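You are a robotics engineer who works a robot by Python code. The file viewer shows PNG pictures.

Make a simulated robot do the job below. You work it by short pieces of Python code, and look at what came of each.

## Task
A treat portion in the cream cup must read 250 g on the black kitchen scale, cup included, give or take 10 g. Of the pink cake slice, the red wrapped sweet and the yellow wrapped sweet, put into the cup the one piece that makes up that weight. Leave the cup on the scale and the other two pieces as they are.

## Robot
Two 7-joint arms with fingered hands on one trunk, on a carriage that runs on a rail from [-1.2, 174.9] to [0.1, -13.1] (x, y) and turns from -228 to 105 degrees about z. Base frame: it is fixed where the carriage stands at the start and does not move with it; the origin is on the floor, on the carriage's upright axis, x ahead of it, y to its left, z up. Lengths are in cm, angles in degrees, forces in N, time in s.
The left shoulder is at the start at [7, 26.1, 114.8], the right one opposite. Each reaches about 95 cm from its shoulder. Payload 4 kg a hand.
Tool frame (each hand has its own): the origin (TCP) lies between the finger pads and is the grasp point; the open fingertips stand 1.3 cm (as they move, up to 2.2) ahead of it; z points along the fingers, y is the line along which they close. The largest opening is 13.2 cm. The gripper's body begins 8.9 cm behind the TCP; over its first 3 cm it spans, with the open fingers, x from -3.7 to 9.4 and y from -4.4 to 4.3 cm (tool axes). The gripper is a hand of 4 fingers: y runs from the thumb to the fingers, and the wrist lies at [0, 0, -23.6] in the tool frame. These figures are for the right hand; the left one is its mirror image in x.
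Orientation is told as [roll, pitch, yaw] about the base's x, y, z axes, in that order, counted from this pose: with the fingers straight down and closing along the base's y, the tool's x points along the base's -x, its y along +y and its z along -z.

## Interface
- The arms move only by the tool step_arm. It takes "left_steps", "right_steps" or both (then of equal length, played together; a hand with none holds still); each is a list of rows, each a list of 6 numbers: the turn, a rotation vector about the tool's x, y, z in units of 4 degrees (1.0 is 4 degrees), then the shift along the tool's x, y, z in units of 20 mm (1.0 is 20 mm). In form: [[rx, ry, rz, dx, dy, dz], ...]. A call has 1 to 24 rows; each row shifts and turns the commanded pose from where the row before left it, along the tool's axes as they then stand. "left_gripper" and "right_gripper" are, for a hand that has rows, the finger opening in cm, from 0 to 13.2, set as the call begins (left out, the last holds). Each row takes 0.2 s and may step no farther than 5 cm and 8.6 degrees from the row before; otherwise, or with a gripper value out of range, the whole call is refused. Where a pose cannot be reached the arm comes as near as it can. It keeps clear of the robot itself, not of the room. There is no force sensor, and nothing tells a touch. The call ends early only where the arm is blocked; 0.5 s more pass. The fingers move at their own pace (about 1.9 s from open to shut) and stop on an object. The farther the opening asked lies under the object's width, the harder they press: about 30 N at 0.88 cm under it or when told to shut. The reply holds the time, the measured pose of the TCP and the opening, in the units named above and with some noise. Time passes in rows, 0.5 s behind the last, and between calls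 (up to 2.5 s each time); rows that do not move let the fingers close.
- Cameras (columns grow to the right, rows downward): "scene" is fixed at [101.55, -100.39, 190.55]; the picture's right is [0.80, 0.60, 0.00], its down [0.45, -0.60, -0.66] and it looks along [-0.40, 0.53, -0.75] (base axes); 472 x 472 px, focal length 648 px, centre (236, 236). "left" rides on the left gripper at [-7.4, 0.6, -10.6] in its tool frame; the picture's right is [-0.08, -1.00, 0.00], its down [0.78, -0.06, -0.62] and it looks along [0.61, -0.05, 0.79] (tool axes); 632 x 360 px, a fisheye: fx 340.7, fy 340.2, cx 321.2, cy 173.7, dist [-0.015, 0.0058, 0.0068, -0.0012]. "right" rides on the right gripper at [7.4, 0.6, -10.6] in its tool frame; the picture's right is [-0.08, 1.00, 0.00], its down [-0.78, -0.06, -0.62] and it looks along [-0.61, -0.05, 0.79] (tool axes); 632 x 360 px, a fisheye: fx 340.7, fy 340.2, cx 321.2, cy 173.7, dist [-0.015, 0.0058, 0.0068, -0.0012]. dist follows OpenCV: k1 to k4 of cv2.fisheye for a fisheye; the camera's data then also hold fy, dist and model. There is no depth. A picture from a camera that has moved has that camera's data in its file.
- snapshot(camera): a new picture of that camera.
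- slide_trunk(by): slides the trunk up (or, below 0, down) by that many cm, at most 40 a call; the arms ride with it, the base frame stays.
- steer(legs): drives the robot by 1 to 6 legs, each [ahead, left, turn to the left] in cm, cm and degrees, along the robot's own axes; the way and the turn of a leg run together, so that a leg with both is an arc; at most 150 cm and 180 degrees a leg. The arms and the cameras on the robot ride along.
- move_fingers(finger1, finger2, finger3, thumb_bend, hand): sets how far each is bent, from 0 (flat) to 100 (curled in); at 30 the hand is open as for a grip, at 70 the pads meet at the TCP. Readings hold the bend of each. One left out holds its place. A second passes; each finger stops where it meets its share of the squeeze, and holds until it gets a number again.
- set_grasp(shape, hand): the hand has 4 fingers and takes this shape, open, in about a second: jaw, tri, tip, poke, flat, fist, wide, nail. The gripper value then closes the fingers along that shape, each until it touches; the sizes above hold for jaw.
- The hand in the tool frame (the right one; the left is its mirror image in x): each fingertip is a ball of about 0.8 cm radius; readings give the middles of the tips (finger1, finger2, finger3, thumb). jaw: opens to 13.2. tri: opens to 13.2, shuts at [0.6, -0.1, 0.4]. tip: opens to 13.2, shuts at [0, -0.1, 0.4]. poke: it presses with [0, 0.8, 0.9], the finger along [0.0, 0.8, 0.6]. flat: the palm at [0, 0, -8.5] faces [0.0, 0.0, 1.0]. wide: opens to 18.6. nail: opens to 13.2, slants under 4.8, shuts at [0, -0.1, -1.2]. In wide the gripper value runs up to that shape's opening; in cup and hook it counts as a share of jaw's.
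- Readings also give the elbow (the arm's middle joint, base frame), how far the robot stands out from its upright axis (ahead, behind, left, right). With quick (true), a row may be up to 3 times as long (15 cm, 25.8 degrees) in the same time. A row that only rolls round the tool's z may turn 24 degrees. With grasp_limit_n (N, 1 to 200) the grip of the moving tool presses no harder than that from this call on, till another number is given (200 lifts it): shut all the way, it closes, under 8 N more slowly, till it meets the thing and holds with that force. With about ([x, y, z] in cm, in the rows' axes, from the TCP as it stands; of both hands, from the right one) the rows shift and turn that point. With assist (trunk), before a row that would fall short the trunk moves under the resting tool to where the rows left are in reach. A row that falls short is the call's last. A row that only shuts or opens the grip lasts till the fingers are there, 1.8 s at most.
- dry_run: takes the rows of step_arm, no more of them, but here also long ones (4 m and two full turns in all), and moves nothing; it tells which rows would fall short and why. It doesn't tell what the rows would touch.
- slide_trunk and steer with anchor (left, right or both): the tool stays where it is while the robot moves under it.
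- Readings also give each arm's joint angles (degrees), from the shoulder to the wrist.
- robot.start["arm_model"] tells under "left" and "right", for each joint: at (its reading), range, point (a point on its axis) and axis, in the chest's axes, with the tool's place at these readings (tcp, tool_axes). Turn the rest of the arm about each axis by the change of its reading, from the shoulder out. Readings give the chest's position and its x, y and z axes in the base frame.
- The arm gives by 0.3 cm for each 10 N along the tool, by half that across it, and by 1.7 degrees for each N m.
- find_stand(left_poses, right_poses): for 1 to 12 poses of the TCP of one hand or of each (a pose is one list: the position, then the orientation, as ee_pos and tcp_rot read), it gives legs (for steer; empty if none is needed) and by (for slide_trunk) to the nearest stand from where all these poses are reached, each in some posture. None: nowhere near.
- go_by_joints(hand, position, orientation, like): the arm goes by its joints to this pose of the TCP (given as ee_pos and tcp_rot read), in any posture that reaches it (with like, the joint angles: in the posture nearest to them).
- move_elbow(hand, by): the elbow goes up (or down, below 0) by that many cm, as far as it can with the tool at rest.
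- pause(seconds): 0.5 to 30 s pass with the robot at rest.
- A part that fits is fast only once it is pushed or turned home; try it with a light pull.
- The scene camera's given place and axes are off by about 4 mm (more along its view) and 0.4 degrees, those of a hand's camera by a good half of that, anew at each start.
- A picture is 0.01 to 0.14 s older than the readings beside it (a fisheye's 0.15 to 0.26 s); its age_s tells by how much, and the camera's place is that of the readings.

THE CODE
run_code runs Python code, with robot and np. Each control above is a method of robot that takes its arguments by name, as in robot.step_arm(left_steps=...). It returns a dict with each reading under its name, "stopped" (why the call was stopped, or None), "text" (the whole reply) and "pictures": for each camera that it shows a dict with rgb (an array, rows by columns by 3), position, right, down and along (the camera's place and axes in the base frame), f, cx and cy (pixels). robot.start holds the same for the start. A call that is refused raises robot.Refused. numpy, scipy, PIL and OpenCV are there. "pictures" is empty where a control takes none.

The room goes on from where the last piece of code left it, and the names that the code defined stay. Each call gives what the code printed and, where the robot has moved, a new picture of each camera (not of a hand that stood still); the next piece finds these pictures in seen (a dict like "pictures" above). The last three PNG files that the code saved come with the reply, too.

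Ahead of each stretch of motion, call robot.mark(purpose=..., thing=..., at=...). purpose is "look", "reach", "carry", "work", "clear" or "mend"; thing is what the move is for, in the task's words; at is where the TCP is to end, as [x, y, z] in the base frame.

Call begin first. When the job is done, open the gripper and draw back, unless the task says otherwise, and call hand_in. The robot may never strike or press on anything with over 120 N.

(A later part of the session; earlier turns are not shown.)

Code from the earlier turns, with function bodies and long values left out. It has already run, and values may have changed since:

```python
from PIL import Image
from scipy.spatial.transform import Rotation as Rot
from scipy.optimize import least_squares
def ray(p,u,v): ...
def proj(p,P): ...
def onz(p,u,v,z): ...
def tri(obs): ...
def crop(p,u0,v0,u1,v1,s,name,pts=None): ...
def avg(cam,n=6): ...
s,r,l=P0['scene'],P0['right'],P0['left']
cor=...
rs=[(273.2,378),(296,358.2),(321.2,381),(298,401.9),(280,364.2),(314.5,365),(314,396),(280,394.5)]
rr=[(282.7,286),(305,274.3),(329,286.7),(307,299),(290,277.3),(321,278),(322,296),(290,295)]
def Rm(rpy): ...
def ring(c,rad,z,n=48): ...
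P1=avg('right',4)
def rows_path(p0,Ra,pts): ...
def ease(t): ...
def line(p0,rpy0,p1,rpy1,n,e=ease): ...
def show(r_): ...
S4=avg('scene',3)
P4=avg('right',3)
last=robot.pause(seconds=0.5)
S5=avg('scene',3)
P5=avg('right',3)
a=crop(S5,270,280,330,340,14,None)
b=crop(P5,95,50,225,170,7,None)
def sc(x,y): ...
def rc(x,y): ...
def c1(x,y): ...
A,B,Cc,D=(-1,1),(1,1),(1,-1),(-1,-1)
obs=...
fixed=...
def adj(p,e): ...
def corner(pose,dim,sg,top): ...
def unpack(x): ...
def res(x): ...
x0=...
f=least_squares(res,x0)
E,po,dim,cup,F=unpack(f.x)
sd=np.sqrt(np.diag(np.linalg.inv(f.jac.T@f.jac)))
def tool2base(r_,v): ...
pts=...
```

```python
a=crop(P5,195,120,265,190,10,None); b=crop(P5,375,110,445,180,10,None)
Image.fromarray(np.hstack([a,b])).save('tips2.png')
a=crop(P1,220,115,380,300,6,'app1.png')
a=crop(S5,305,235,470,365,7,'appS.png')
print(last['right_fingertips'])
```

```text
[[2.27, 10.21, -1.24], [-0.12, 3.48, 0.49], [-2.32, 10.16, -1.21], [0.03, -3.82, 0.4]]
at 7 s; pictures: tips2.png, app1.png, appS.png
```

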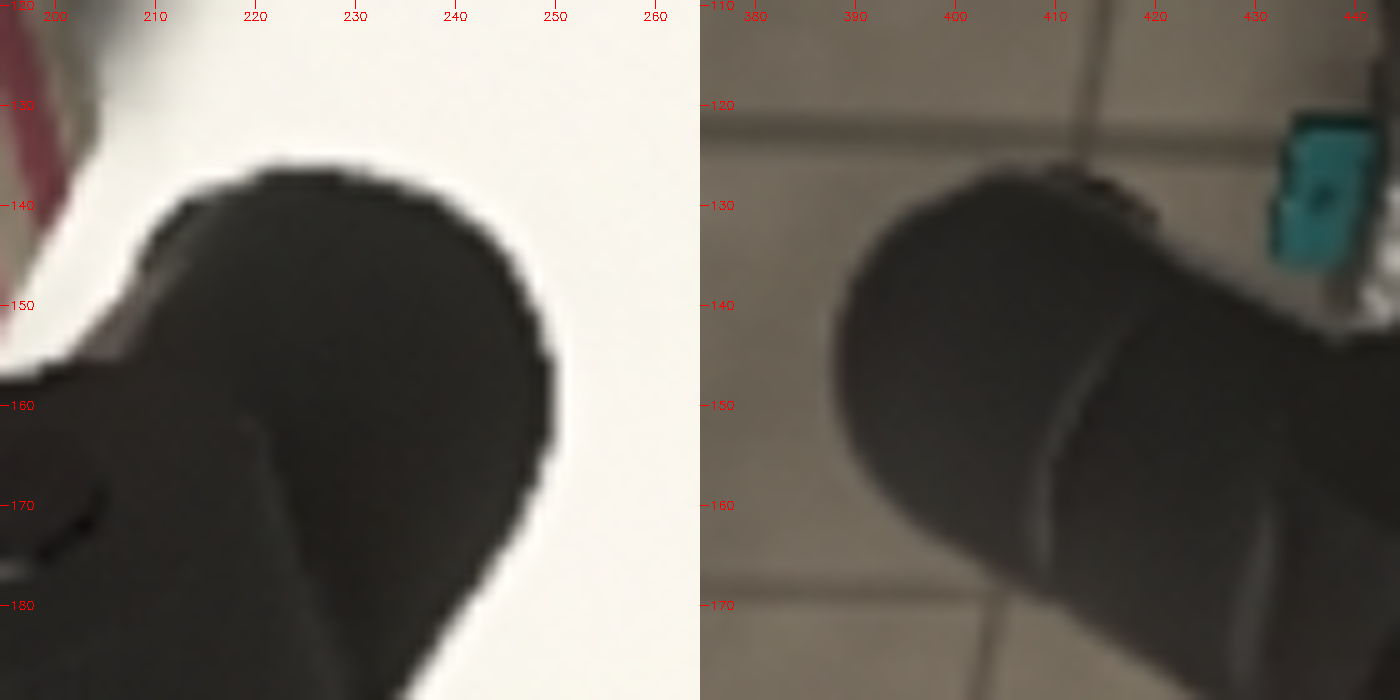

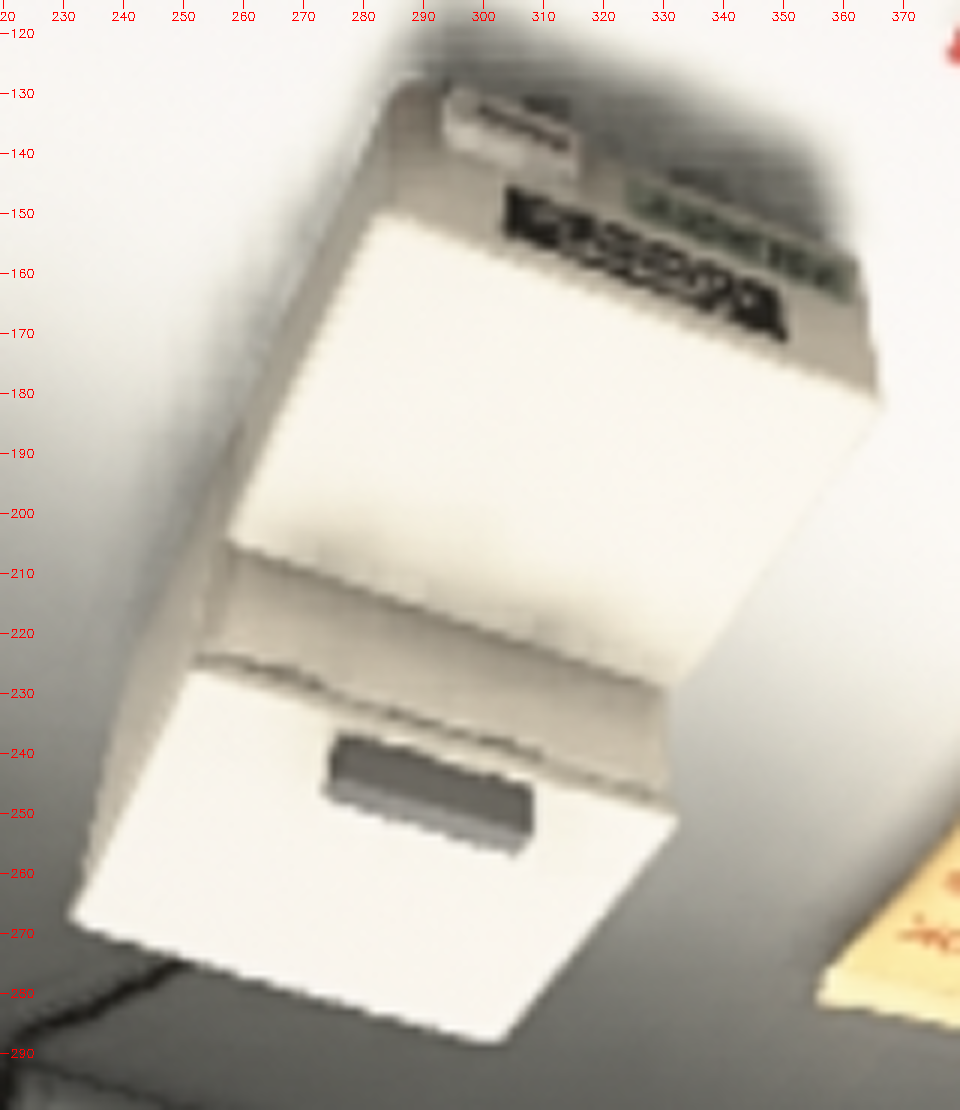

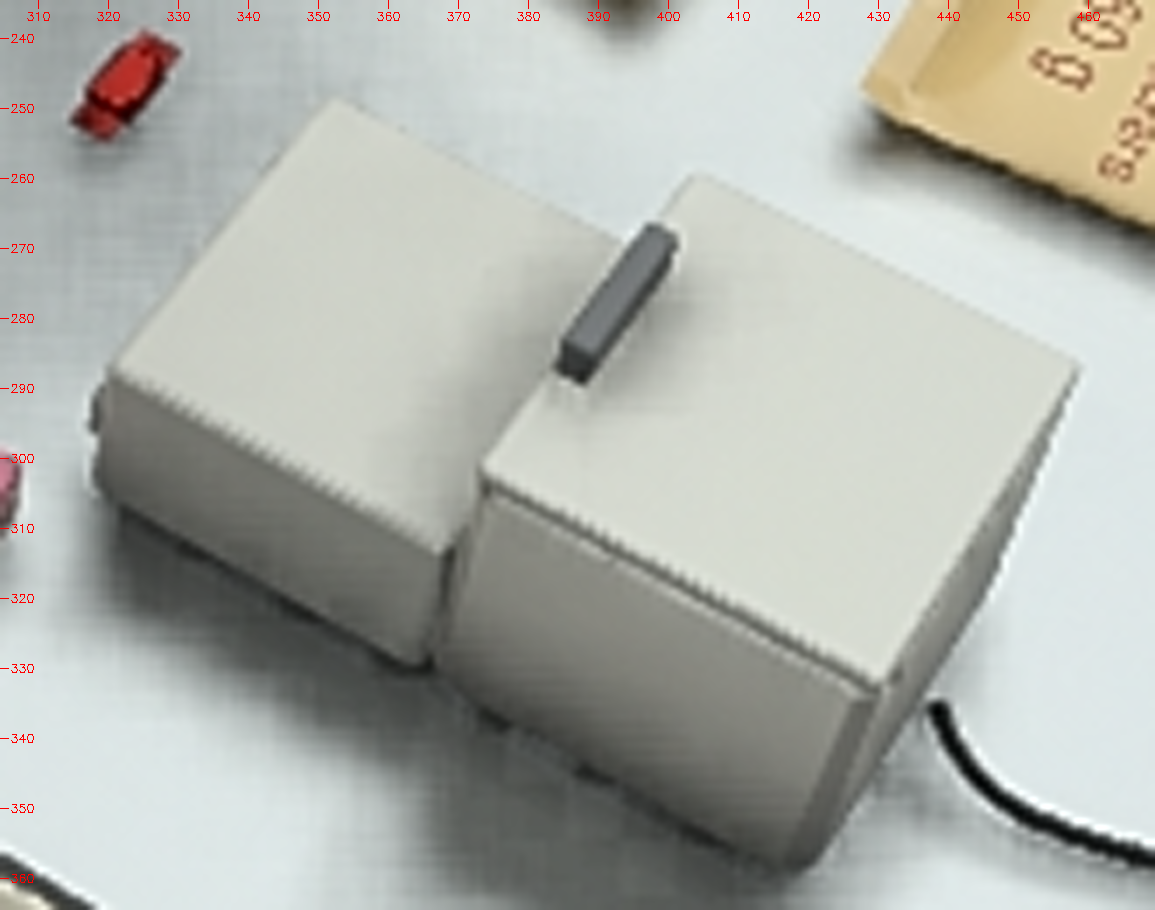

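```python
fixed=fixed[:5]+[[('s',s,373.3,301.3),('r',P1,251.5,226)],[('s',s,430,332),('r',P1,230.6,267.7),('r',r,415,321)],[('s',s,458.8,287),('r',P1,302.5,288.5)],[('s',s,403.7,259),('r',P1,332.3,251.5)],[('s',s,352,248.3),('r',P1,366.5,182)]]
tipobs=[(tool2base(last,last['right_fingertips'][3]),227.5,158.5),(tool2base(last,last['right_fingertips'][1]),407.3,146.5)]
def res2(x):
    o=res(x); E=unpack(x)[0]
    for X,u,v in tipobs: o+=list((proj(adj(P5,E['r']),X)-[u,v])/2.5)
    return o
x0=np.r_[f.x[:32],np.concatenate([tri([o[1:] for o in L])[0] for L in fixed])]
f=least_squares(res2,x0); E,po,dim,cup,F=unpack(f.x)
sd=np.sqrt(np.diag(np.linalg.inv(f.jac.T@f.jac)))
print(E,po,dim,cup,F,sep='\n'); print('sd',sd[18:32]); print(f.fun[-60:], f.cost)
print('printer front corner',tri([(adj(s,E['s']),320,287),(adj(P1,E['r']),283,150)]))
print('cake top',dim[2]+dim[3])
```

```text
{'s': array([-0.03, -0.1 ,  0.2 ,  0.38, -0.01,  0.25]), 'r': array([ 0.02, -0.34, -0.07, -0.33,  0.36,  0.1 ]), 'l': array([-0.22,  0.03,  0.34, -0.08, -0.28, -0.09])}
[array([ 56.1 , -35.06,   4.59]), array([ 65.79, -34.16,   3.83])]
[ 3.32  4.98  2.74 84.93]
[ 76.55 -50.35  93.43   4.07]
[[ 64.78 -47.41  86.64]
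 [ 67.29 -47.36  86.63]
 [ 67.38 -53.52  86.69]
 [ 64.88 -53.52  86.62]
 [ 61.41 -16.41  85.76]
 [ 79.23 -29.45  94.71]
 [ 90.41 -29.46  94.86]
 [ 90.37 -16.98  94.77]
 [ 79.09 -17.12  94.82]
 [ 68.37 -17.25  90.62]]
sd [0.07 0.06 0.38 0.06 0.08 0.3  0.03 0.03 0.06 0.15 0.11 0.1  0.15 0.02]
[-0.44  0.41  0.26  0.37 -0.37  0.15  0.5   1.08 -0.83 -0.81  0.33 -0.5
 -0.34 -0.44 -0.08  0.11  0.06  0.08 -0.39  0.44  0.24  0.31 -0.6   0.38
 -0.62  0.7  -0.7   1.31 -0.79  0.36  0.13  0.75 -0.47  0.22  0.35 -0.85
  0.36 -0.52 -0.11 -0.34  0.33  1.27 -0.04  0.82  0.09 -1.87 -0.28 -1.66
  1.8   0.5  -1.21  0.15  1.36 -0.4  -1.42 -0.47 -1.37 -1.17 -1.09 -0.54] 30.77357802350047
printer front corner (array([ 68.39, -29.49,  90.64]), [array([-0.,  0.]), array([0. , 0.1])])
cake top 87.66169754937391
at 7 s; pictures: none, as the robot has not moved
```

```python
def bez(ctrl,o0,o1,n,e=ease):
    ctrl=[np.array(c,float) for c in ctrl]; out=[]
    for i in range(1,n+1):
        t=e(i/n); c=ctrl
        while len(c)>1: c=[a+(b-a)*t for a,b in zip(c,c[1:])]
        out.append((c[0],Rm(np.array(o0)+(np.array(o1)-np.array(o0))*t)))
    return out
p0=np.array([56.63,-35.45,92.6]);o0=[0.05,0.1,95.5]
g=np.array([65.7,-34.2,87.3]);og=[0,0,93.9]
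path=bez([p0,[65.7,-34.2,93],[65.7,-34.2,92.5],g],o0,og,9)
print(np.array([p for p,_ in path]))
robot.mark(purpose='reach',thing='pink cake slice',at=g.tolist())
last=robot.step_arm(right_steps=rows_path(p0,Rm(o0),path)); show(last)
P6=avg('right',3); S6=avg('scene',3)
crop(adj(P6,E['r']),90,40,632,300,3,'r6.png',[corner(po[1],dim,sg,t) for sg in (A,B,Cc,D) for t in (0,1)]);
crop(S6,240,260,340,340,10,'s6.png');
```

```text
[[ 57.53 -35.33  92.64]
 [ 59.65 -35.03  92.7 ]
 [ 62.01 -34.71  92.66]
 [ 63.9  -34.45  92.36]
 [ 65.04 -34.29  91.63]
 [ 65.54 -34.22  90.46]
 [ 65.68 -34.2   89.05]
 [ 65.7  -34.2   87.82]
 [ 65.7  -34.2   87.3 ]]
time 9.0
stopped None
right_ee_pos [65.67, -34.21, 87.34]
right_tcp_rot [0.2, -0.2, 94.2]
right_gripper_width 5.53
right_bend [1.0, 54.0, 1.0, 53.0]
right_fingertips [[2.27, 10.21, -1.24], [-0.12, 3.48, 0.49], [-2.32, 10.16, -1.21], [0.03, -3.82, 0.4]]
right_joint angles [30.0, 80.6, -28.2, 96.3, -97.6, 92.9, 37.0]
right_elbow [42.9, -58.38, 109.77]
chest position [0.17, -11.17, 114.81]
at 9 s; pictures: scene, right, r6.png, s6.png
```

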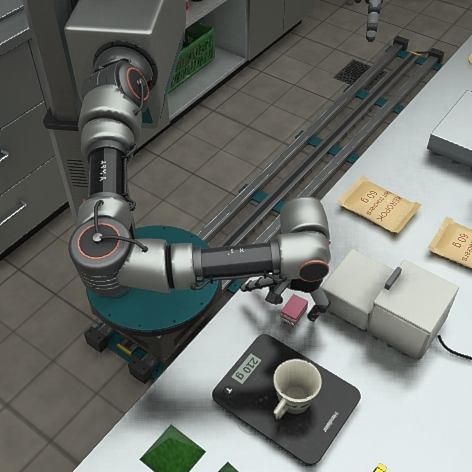

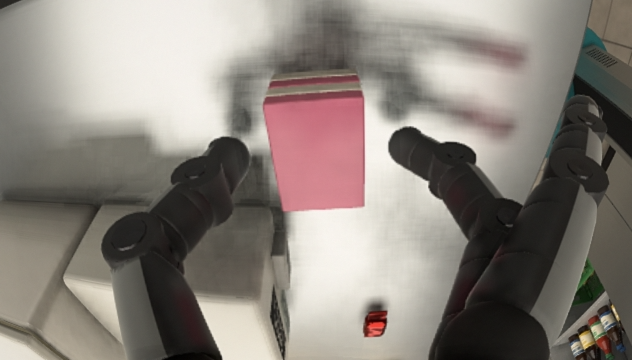

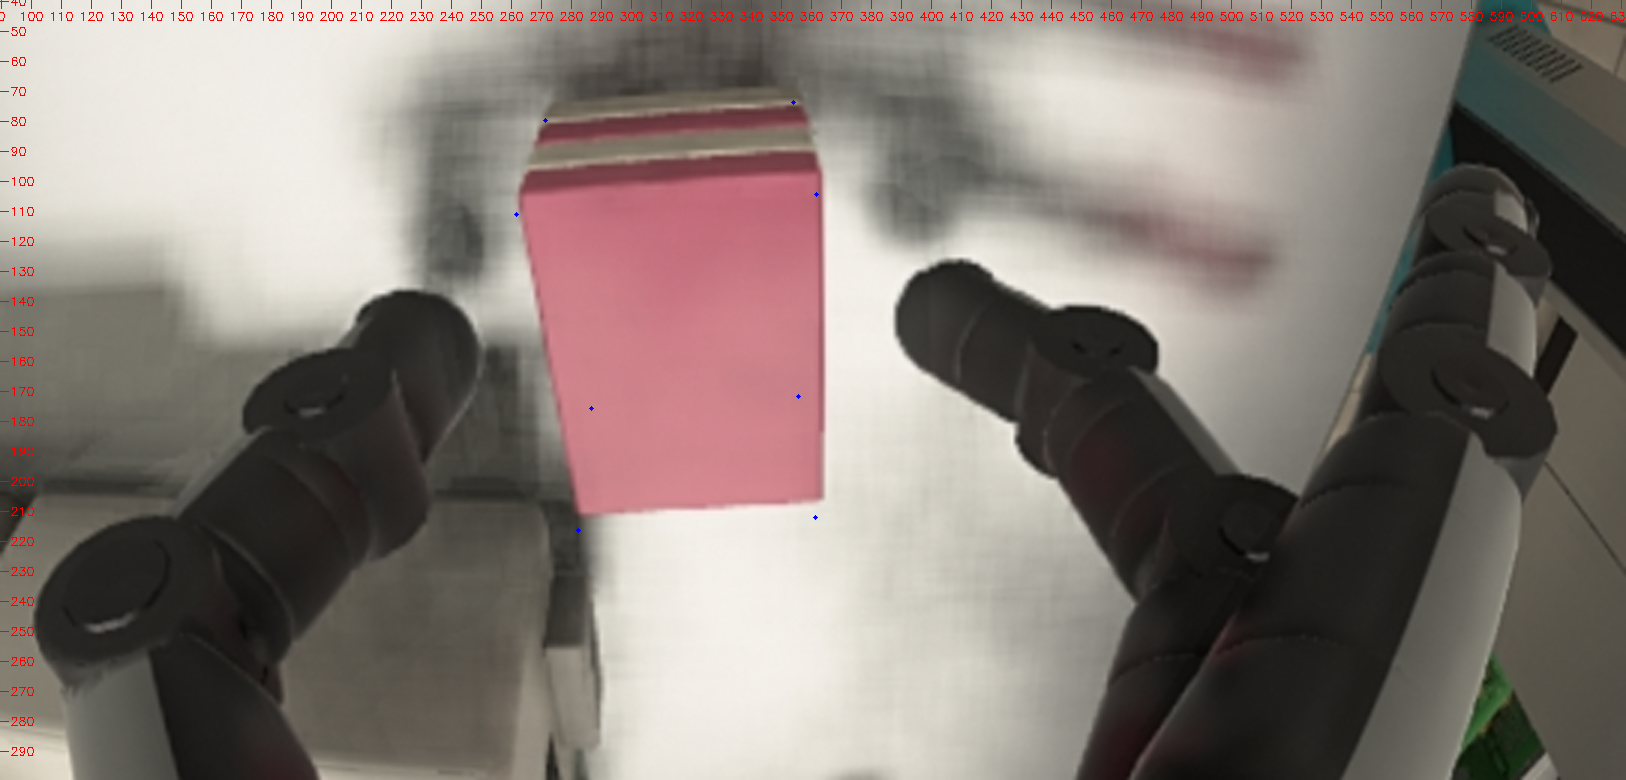

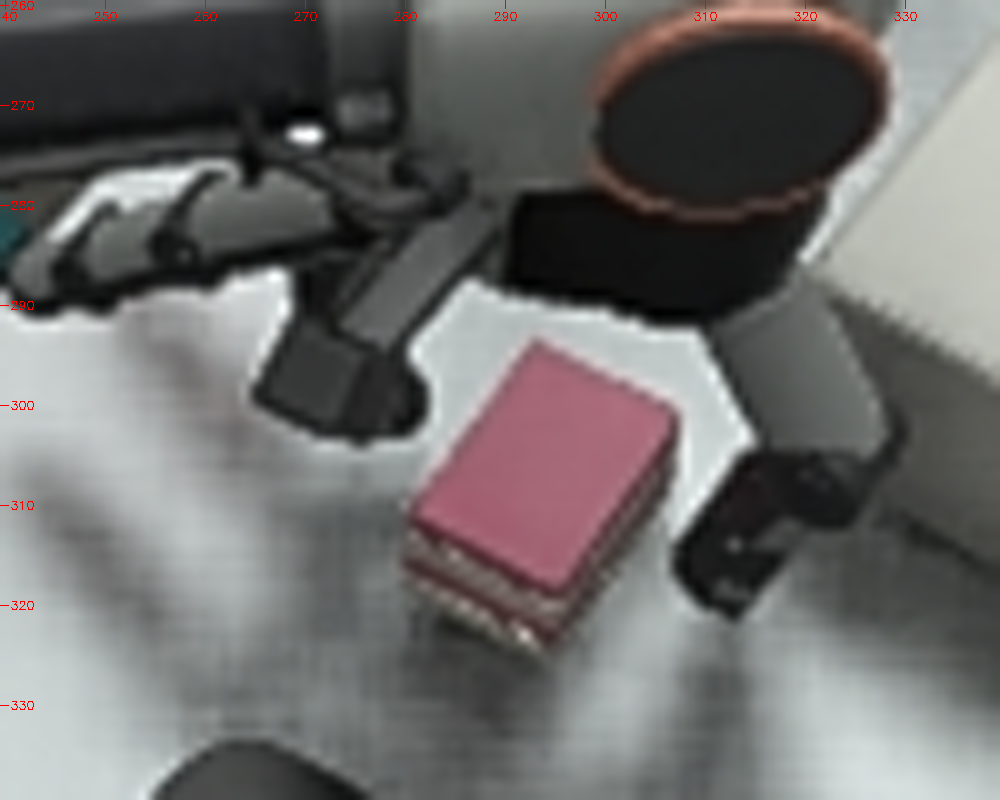

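```python
def r6(x,y): return (90+x/3-.5,40+y/3-.5)
o6=[(A,1,r6(823,499)),(B,1,r6(580,515)),(Cc,1,r6(520,195)),(D,1,r6(821,170))]
Q=adj(P6,E['r'])
ff=least_squares(lambda x:np.concatenate([proj(Q,corner(x[:3],[dim[0],dim[1],dim[2],x[3]],sg,t))-uv for sg,t,uv in o6]),[65.8,-34.2,4,85])
print(ff.x,'top',ff.x[3]+dim[2],ff.fun)
print(P6['position'],P6['along'],P6['age_s'])
print([tool2base(last,t) for t in last['right_fingertips']])
```

```text
[ 65.74 -34.41   4.29  84.85] top 87.58519878387057 [-0.44  0.47  0.88 -0.06 -0.24 -0.58 -0.12  0.23]
[ 65.73 -41.51  97.81] [ 0.    0.62 -0.79] 0.242
[array([ 55.66, -37.23,  88.61]), array([ 62.19, -34.34,  86.86]), array([ 55.37, -32.64,  88.59]), array([ 69.48, -33.96,  86.93])]
at 9 s; pictures: none, as the robot has not moved
```

```python
robot.mark(purpose='reach',thing='pink cake slice',at=g.tolist())
last=robot.step_arm(right_steps=[[0]*6],right_gripper=0,grasp_limit_n=5); show(last)
P7=avg('right',3)
crop(adj(P7,E['r']),90,40,632,360,3,'r7.png');
```

```text
time 10.5
stopped None
right_ee_pos [65.68, -34.22, 87.29]
right_tcp_rot [0.1, -0.2, 94.2]
right_gripper_width 2.98
right_bend [6.0, 61.0, 6.0, 61.0]
right_fingertips [[2.21, 9.84, -0.82], [0.04, 2.36, 0.52], [-2.19, 9.79, -0.75], [0.02, -2.61, 0.45]]
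right_joint angles [29.9, 80.6, -28.2, 96.3, -97.6, 92.9, 36.9]
right_elbow [42.9, -58.38, 109.77]
chest position [0.18, -11.17, 114.81]
at 10 s; pictures: scene, right, r7.png
```

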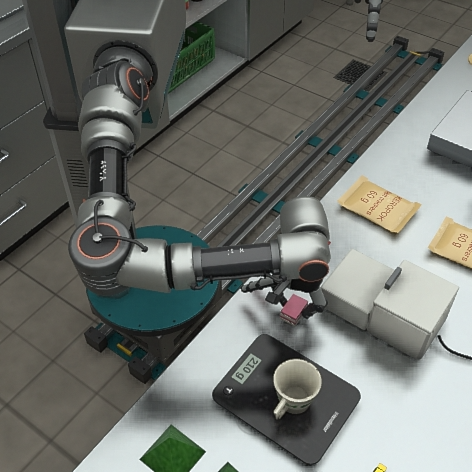

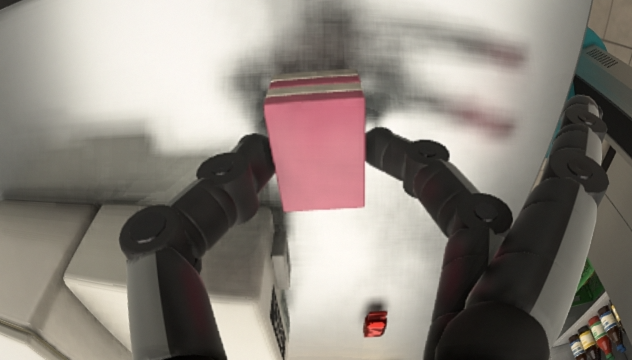

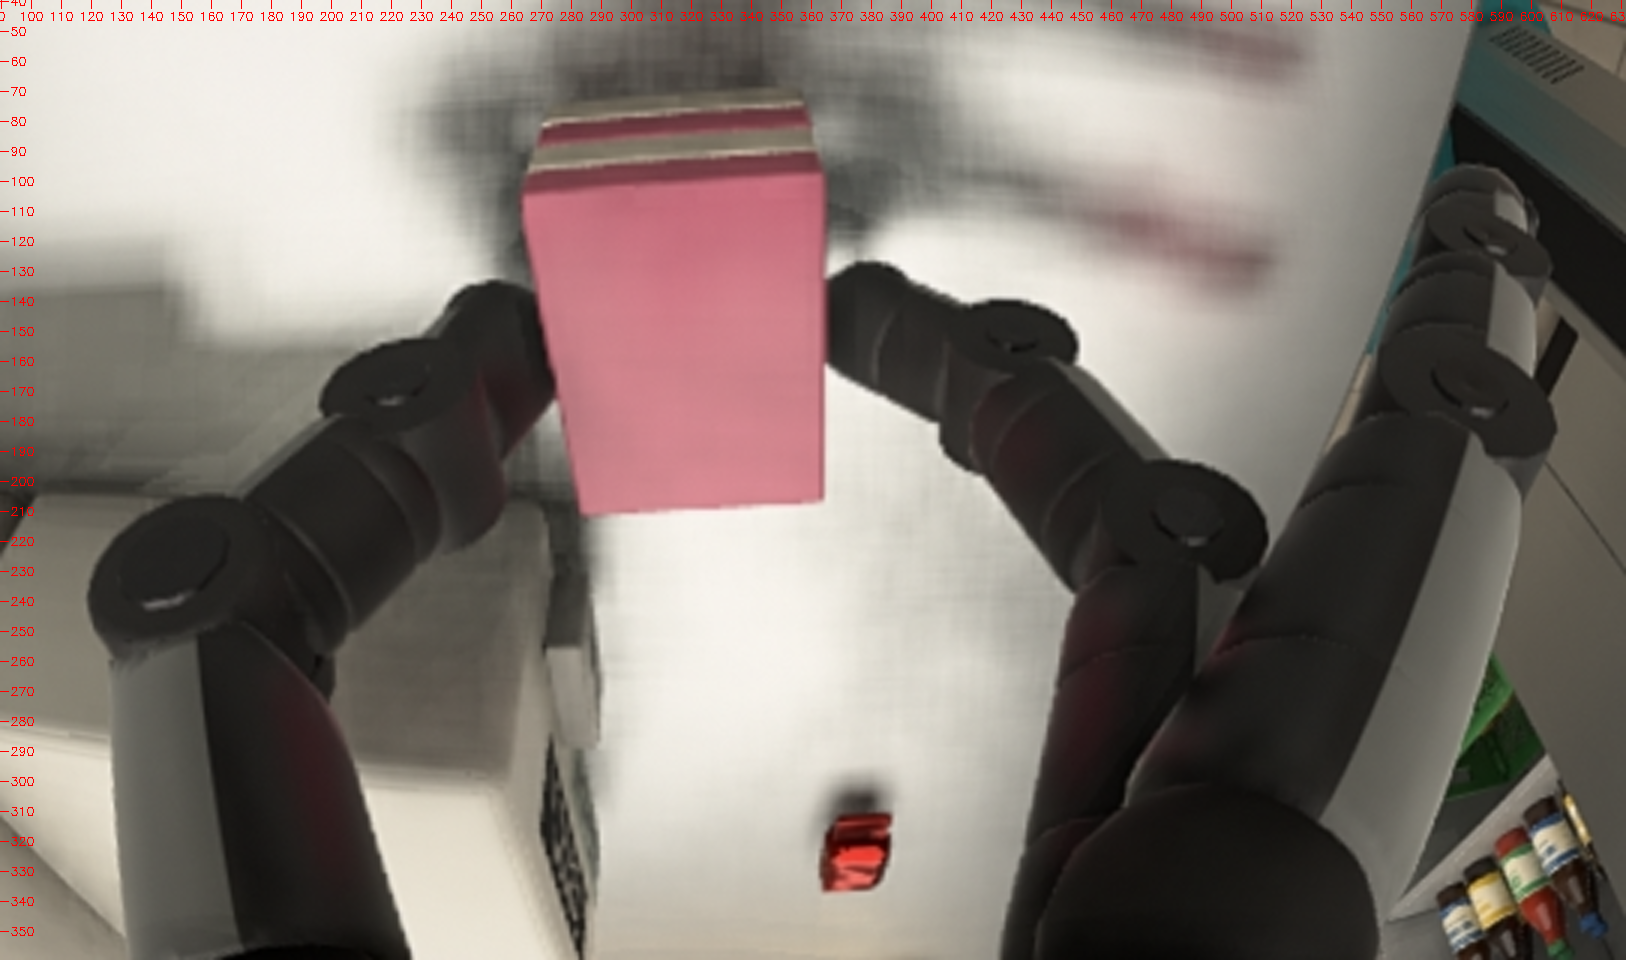

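```python
p0=np.array([65.68,-34.21,87.31]);o0=[0.15,-0.2,94.2]
h=np.array([76.47,-50.25,98.0]);oh=[0,0,94.2]
path=bez([p0,p0+[0,0,9],p0+[0,-2,15],h+[-1,1.5,3],h],o0,oh,16)
print(np.array([p for p,_ in path]))
rows=rows_path(p0,Rm(o0),path)+[[0]*6]
print(robot.dry_run(right_steps=rows)['text'])
robot.mark(purpose='carry',thing='pink cake slice',at=h.tolist())
last=robot.step_arm(right_steps=rows); show(last)
P8=avg('right',4); S8=avg('scene',3)
crop(adj(P8,E['r']),170,0,470,240,5,'r8.png',ring(cup[:2],cup[3],cup[2]));
crop(S8,205,290,385,472,6,'s8.png');
```

```text
[[ 65.68 -34.21  87.71]
 [ 65.68 -34.23  88.82]
 [ 65.71 -34.34  90.47]
 [ 65.81 -34.62  92.44]
 [ 66.09 -35.19  94.5 ]
 [ 66.64 -36.19  96.45]
 [ 67.54 -37.67  98.09]
 [ 68.8  -39.6   99.28]
 [ 70.34 -41.84  99.96]
 [ 71.99 -44.15 100.17]
 [ 73.55 -46.28  99.99]
 [ 74.82 -48.01  99.55]
 [ 75.71 -49.2   99.  ]
 [ 76.21 -49.88  98.5 ]
 [ 76.42 -50.17  98.13]
 [ 76.47 -50.25  98.  ]]
every row is in reach
right fingertips at the last pose, as now bent (base frame): [[66.7, -53.2, 98.7], [74.0, -50.4, 97.4], [66.4, -48.6, 98.7], [78.8, -50.0, 97.5]]
time 14.0
stopped None
right_ee_pos [76.35, -50.34, 97.92]
right_tcp_rot [-0.2, 0.2, 93.8]
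right_gripper_width 2.98
right_bend [21.0, 61.0, 21.0, 61.0]
right_fingertips [[2.3, 8.37, 0.24], [0.04, 2.36, 0.52], [-2.31, 8.31, 0.19], [0.01, -2.53, 0.27]]
right_joint angles [51.6, 78.1, -24.8, 61.3, -110.9, 109.6, 1.8]
right_elbow [44.96, -56.79, 111.61]
chest position [0.19, -11.17, 114.81]
at 14 s; pictures: scene, right, r8.png, s8.png
```

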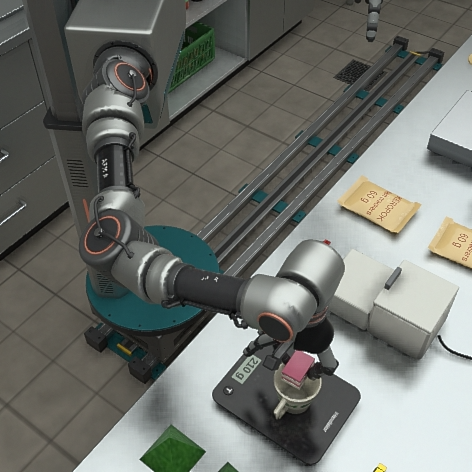

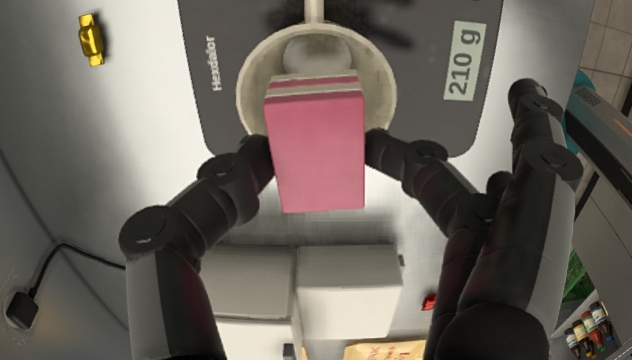

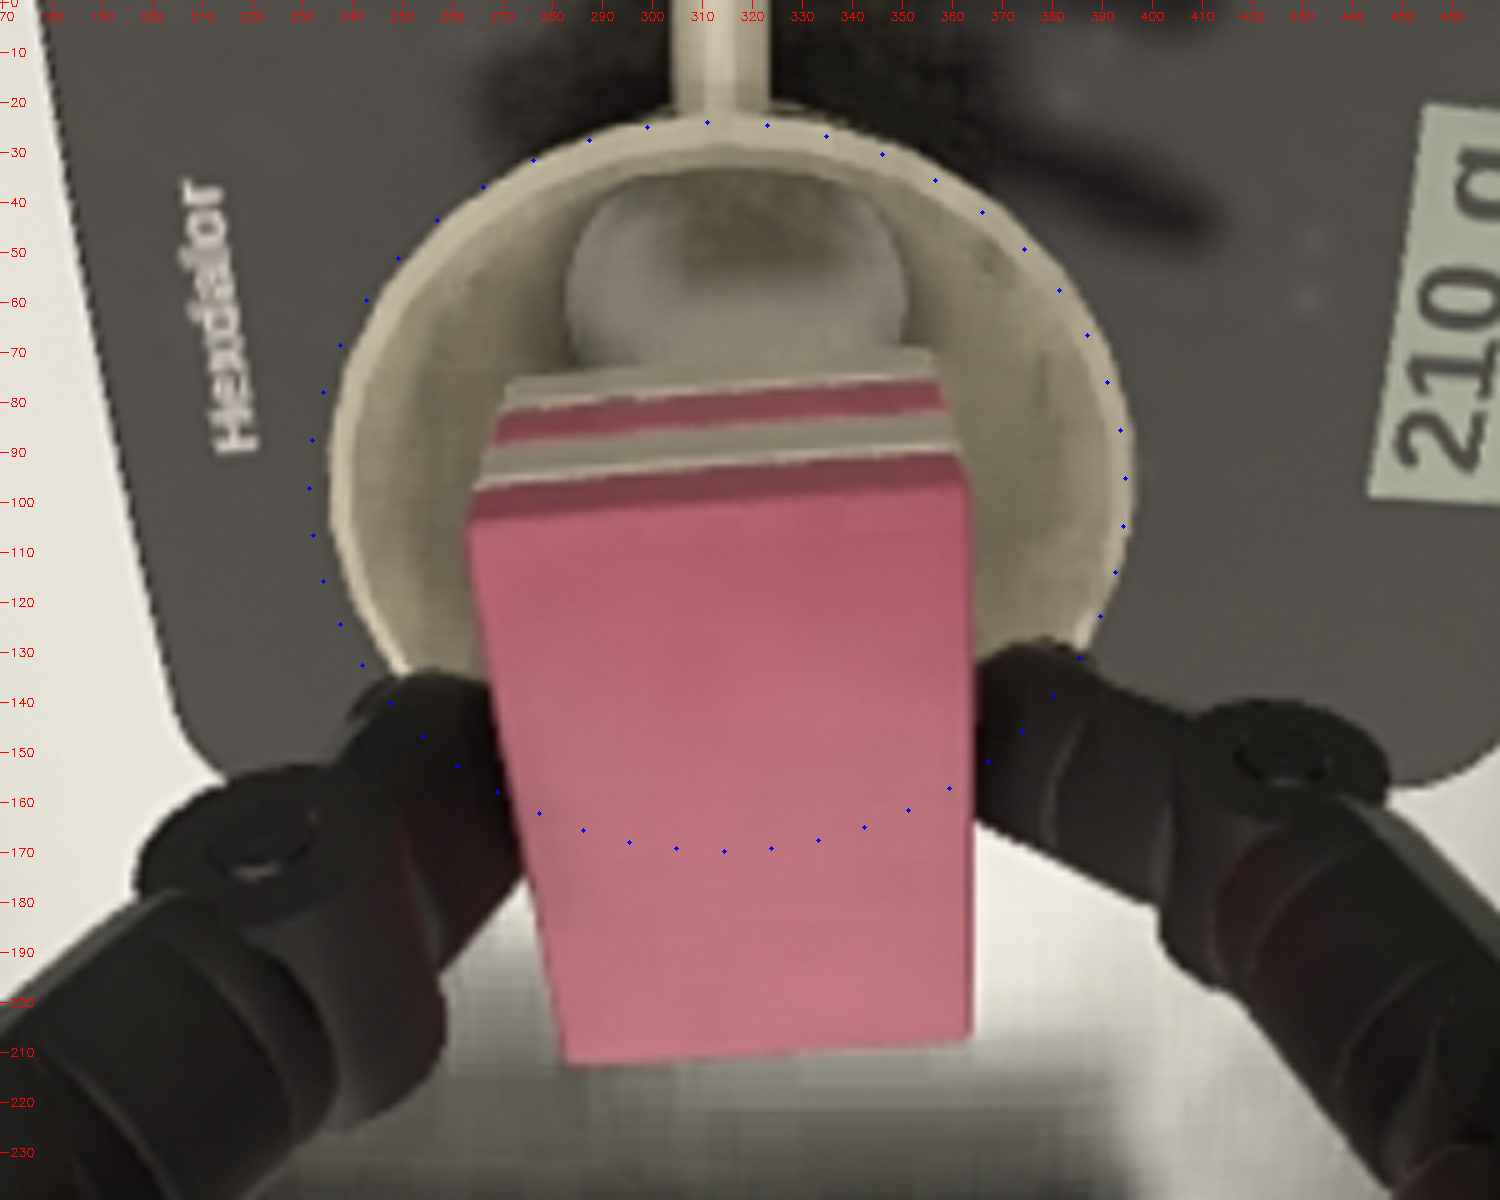

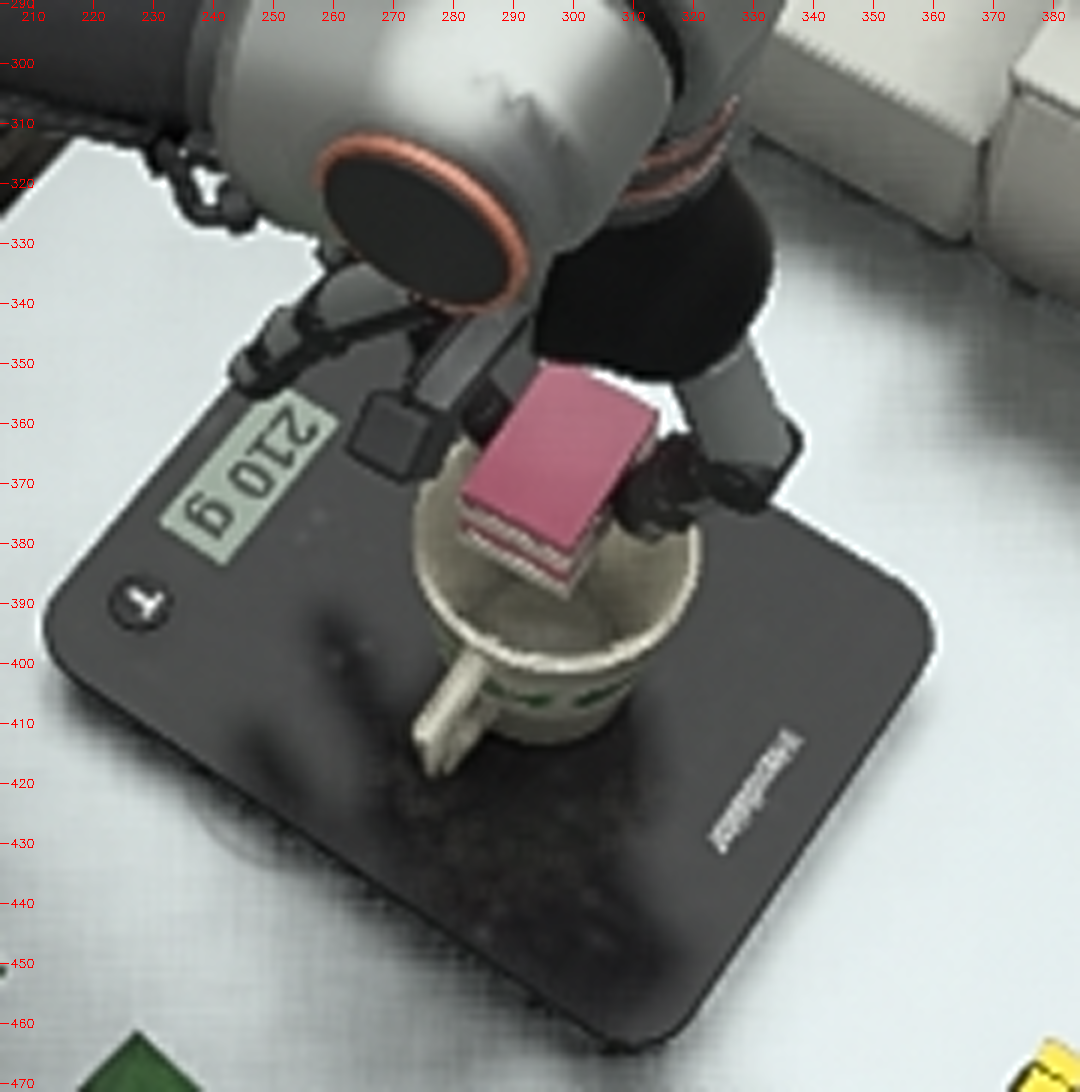

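```python
def r8(x,y): return (170+x/5-.5,y/5-.5)
Q=adj(P8,E['r'])
rim_o=[r8(*xy) for xy in [(329,480),(345,365),(400,268),(490,185),(600,133),(720,113),(850,128),(960,185),(1060,275),(1122,385),(1136,490),(1120,580),(1093,645),(350,600),(388,675)]]
rim_i=[r8(*xy) for xy in [(352,480),(368,378),(425,285),(510,213),(610,165),(720,147),(840,162),(945,213),(1040,298),(1098,400),(1112,490),(1098,575),(370,590),(410,668)]]
for z in [93.2,93.43,93.6]:
    for nm,L in [('outer',rim_o),('inner',rim_i)]:
        ff=least_squares(lambda x:[np.hypot(*(onz(Q,u,v,z)[:2]-x[:2]))-x[2] for u,v in L],[76.5,-50.3,4]); print(z,nm,ff.x,np.abs(ff.fun).max())
bot=[r8(*xy) for xy in [(565,290),(575,235),(600,198),(580,355),(908,280),(895,225),(860,188),(903,335)]]
for z in [87.0,87.4]:
    ff=least_squares(lambda x:[np.hypot(*(onz(Q,u,v,z)[:2]-x[:2]))-x[2] for u,v in bot],[76.5,-50.3,2]); print('bottom',z,ff.x)
o8=[(A,1,r8(972,1040)),(B,1,r8(565,1066)),(Cc,1,r8(467,522)),(D,1,r8(969,484)),(Cc,0,r8(508,378)),(D,0,r8(928,347))]
def box(x): 
    R=Rot.from_euler('xyz',x[3:],degrees=True).as_matrix()
    return lambda sg,t: x[:3]+R@np.array([sg[0]*dim[0]/2,sg[1]*dim[1]/2,(t-.5)*dim[2]])
ff=least_squares(lambda x:np.concatenate([proj(Q,box(x)(sg,t))-uv for sg,t,uv in o8]),[76.5,-50.3,97,0,0,4]); print('cake',ff.x,ff.fun)
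Rt=Rm(last['right_tcp_rot']); T=np.array(last['right_ee_pos'])
def ontoolx(u,v,x):
    o,d=ray(Q,u,v); o=Rt.T@(o-T); d=Rt.T@d; return o+d*(x-o[0])/d[0]
print('finger joint',ontoolx(*r8(1280,760),0.95),'outer',ontoolx(*r8(1390,780),0.85),'low',ontoolx(*r8(1275,700),0.85),'nail',ontoolx(*r8(1090,655),0.3))
print('thumb joint',ontoolx(*r8(260,843),1.1),'outer',ontoolx(*r8(135,880),1.0),'low',ontoolx(*r8(290,765),1.0),'nail',ontoolx(*r8(350,710),0.3))
print('display',[onz(Q,*r8(1424,102),86.64),onz(Q,*r8(1368,496),86.64)],F[:4])
```

```text
93.2 outer [ 76.42 -50.34   4.09] 0.03890211469825022
93.2 inner [ 76.42 -50.28   3.83] 0.032644490959403694
93.43 outer [ 76.42 -50.46   4.02] 0.03831760354700009
93.43 inner [ 76.42 -50.4    3.77] 0.032154004084893995
93.6 outer [ 76.41 -50.54   3.98] 0.03788557612188326
93.6 inner [ 76.41 -50.48   3.73] 0.03179146868405347
bottom 87.0 [ 76.4  -50.51   2.26]
bottom 87.4 [ 76.4  -50.64   2.22]
cake [ 76.27 -50.51  97.09   0.84  -1.1    3.52] [-0.66  0.3   0.61  0.33 -0.07  0.01  0.11  0.03  0.6  -0.26 -0.59 -0.42]
finger joint [ 0.95  3.82 -1.37] outer [ 0.85  4.59 -1.54] low [ 0.85  4.02 -0.49] nail [0.3  2.94 1.14]
thumb joint [ 1.1  -3.06 -1.79] outer [ 1.   -3.96 -1.97] low [ 1.   -3.11 -0.73] nail [ 0.3  -3.15  1.07]
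display [array([ 67.24, -53.6 ,  86.64]), array([ 67.17, -47.59,  86.64])] [[ 64.78 -47.41  86.64]
 [ 67.29 -47.36  86.63]
 [ 67.38 -53.52  86.69]
 [ 64.88 -53.52  86.62]]
at 14 s; pictures: none, as the robot has not moved
```

```python
p0=np.array(last['right_ee_pos']);o0=last['right_tcp_rot']
t=np.array([p0[0]+0.14,p0[1]+0.08,93.9])
robot.mark(purpose='carry',thing='pink cake slice',at=t.tolist())
last=robot.step_arm(right_steps=rows_path(p0,Rm(o0),line(p0,o0,t,o0,6))); show(last)
P9=avg('right',3); S9=avg('scene',3)
crop(adj(P9,E['r']),170,0,520,280,4,'r9.png',ring([76.42,-50.4],3.77,93.43));
crop(S9,205,290,385,472,6,'s9.png');
```

```text
time 15.6
stopped None
right_ee_pos [76.38, -50.18, 94.34]
right_tcp_rot [-0.4, 0.1, 93.8]
right_gripper_width 3.06
right_bend [21.0, 61.0, 21.0, 61.0]
right_fingertips [[2.3, 8.37, 0.24], [0.04, 2.36, 0.52], [-2.31, 8.31, 0.19], [0.01, -2.46, 0.39]]
right_joint angles [45.4, 78.8, -25.3, 61.8, -107.3, 103.7, 2.9]
right_elbow [44.71, -57.29, 110.95]
chest position [-0.09, -11.16, 114.72]
at 16 s; pictures: scene, right, r9.png, s9.png
```

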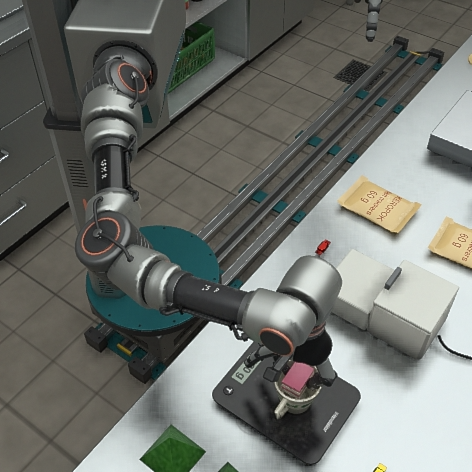

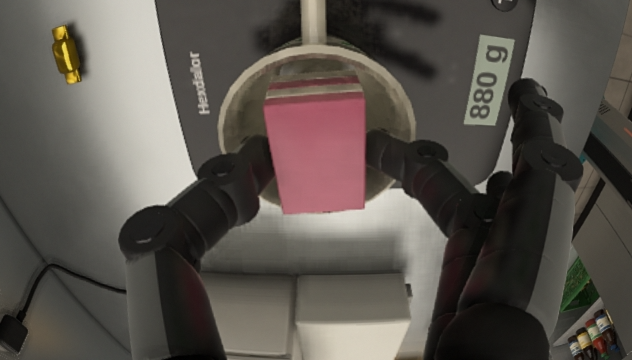

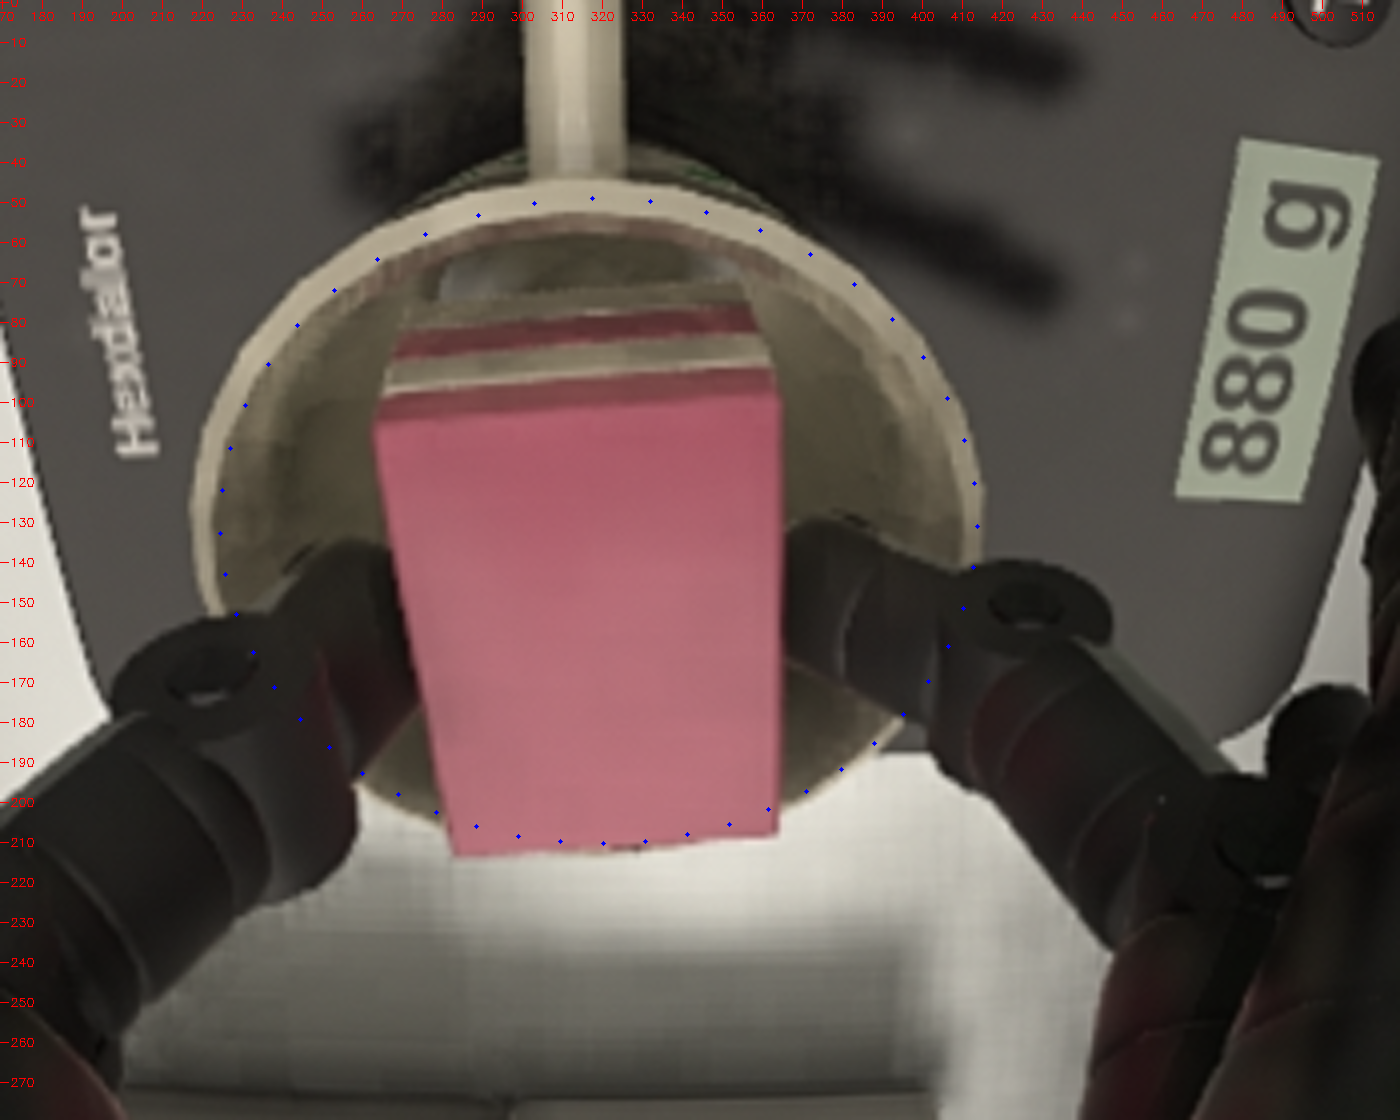

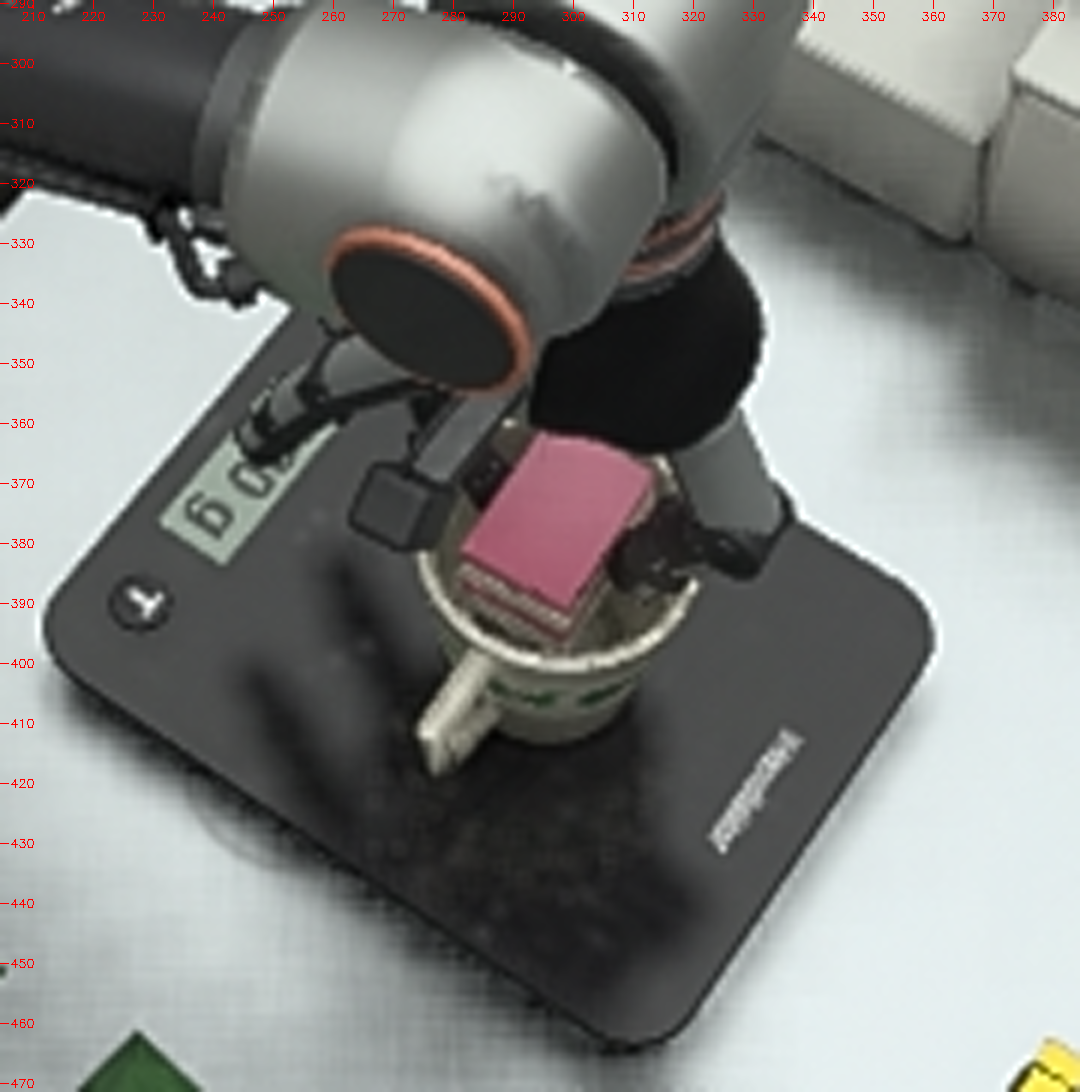

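```python
t2=t+[0,-0.03,0.8]
robot.mark(purpose='mend',thing='pink cake slice',at=t2.tolist())
last=robot.step_arm(right_steps=rows_path(t,Rm(o0),line(t,o0,t2,o0,2))+[[0]*6]); show(last)
P10=avg('right',3)
crop(adj(P10,E['r']),170,0,520,280,4,'r10.png',ring([76.42,-50.4],3.77,93.43));
```

```text
time 16.3
stopped None
right_ee_pos [76.4, -50.25, 94.71]
right_tcp_rot [-0.2, 0.2, 93.8]
right_gripper_width 3.04
right_bend [21.0, 61.0, 21.0, 61.0]
right_fingertips [[2.3, 8.37, 0.24], [0.04, 2.36, 0.52], [-2.31, 8.31, 0.19], [-0.03, -2.48, 0.21]]
right_joint angles [46.2, 78.7, -25.3, 61.8, -107.7, 104.6, 2.8]
right_elbow [44.74, -57.06, 110.55]
chest position [0.1, -11.2, 114.7]
at 16 s; pictures: scene, right, r10.png
```

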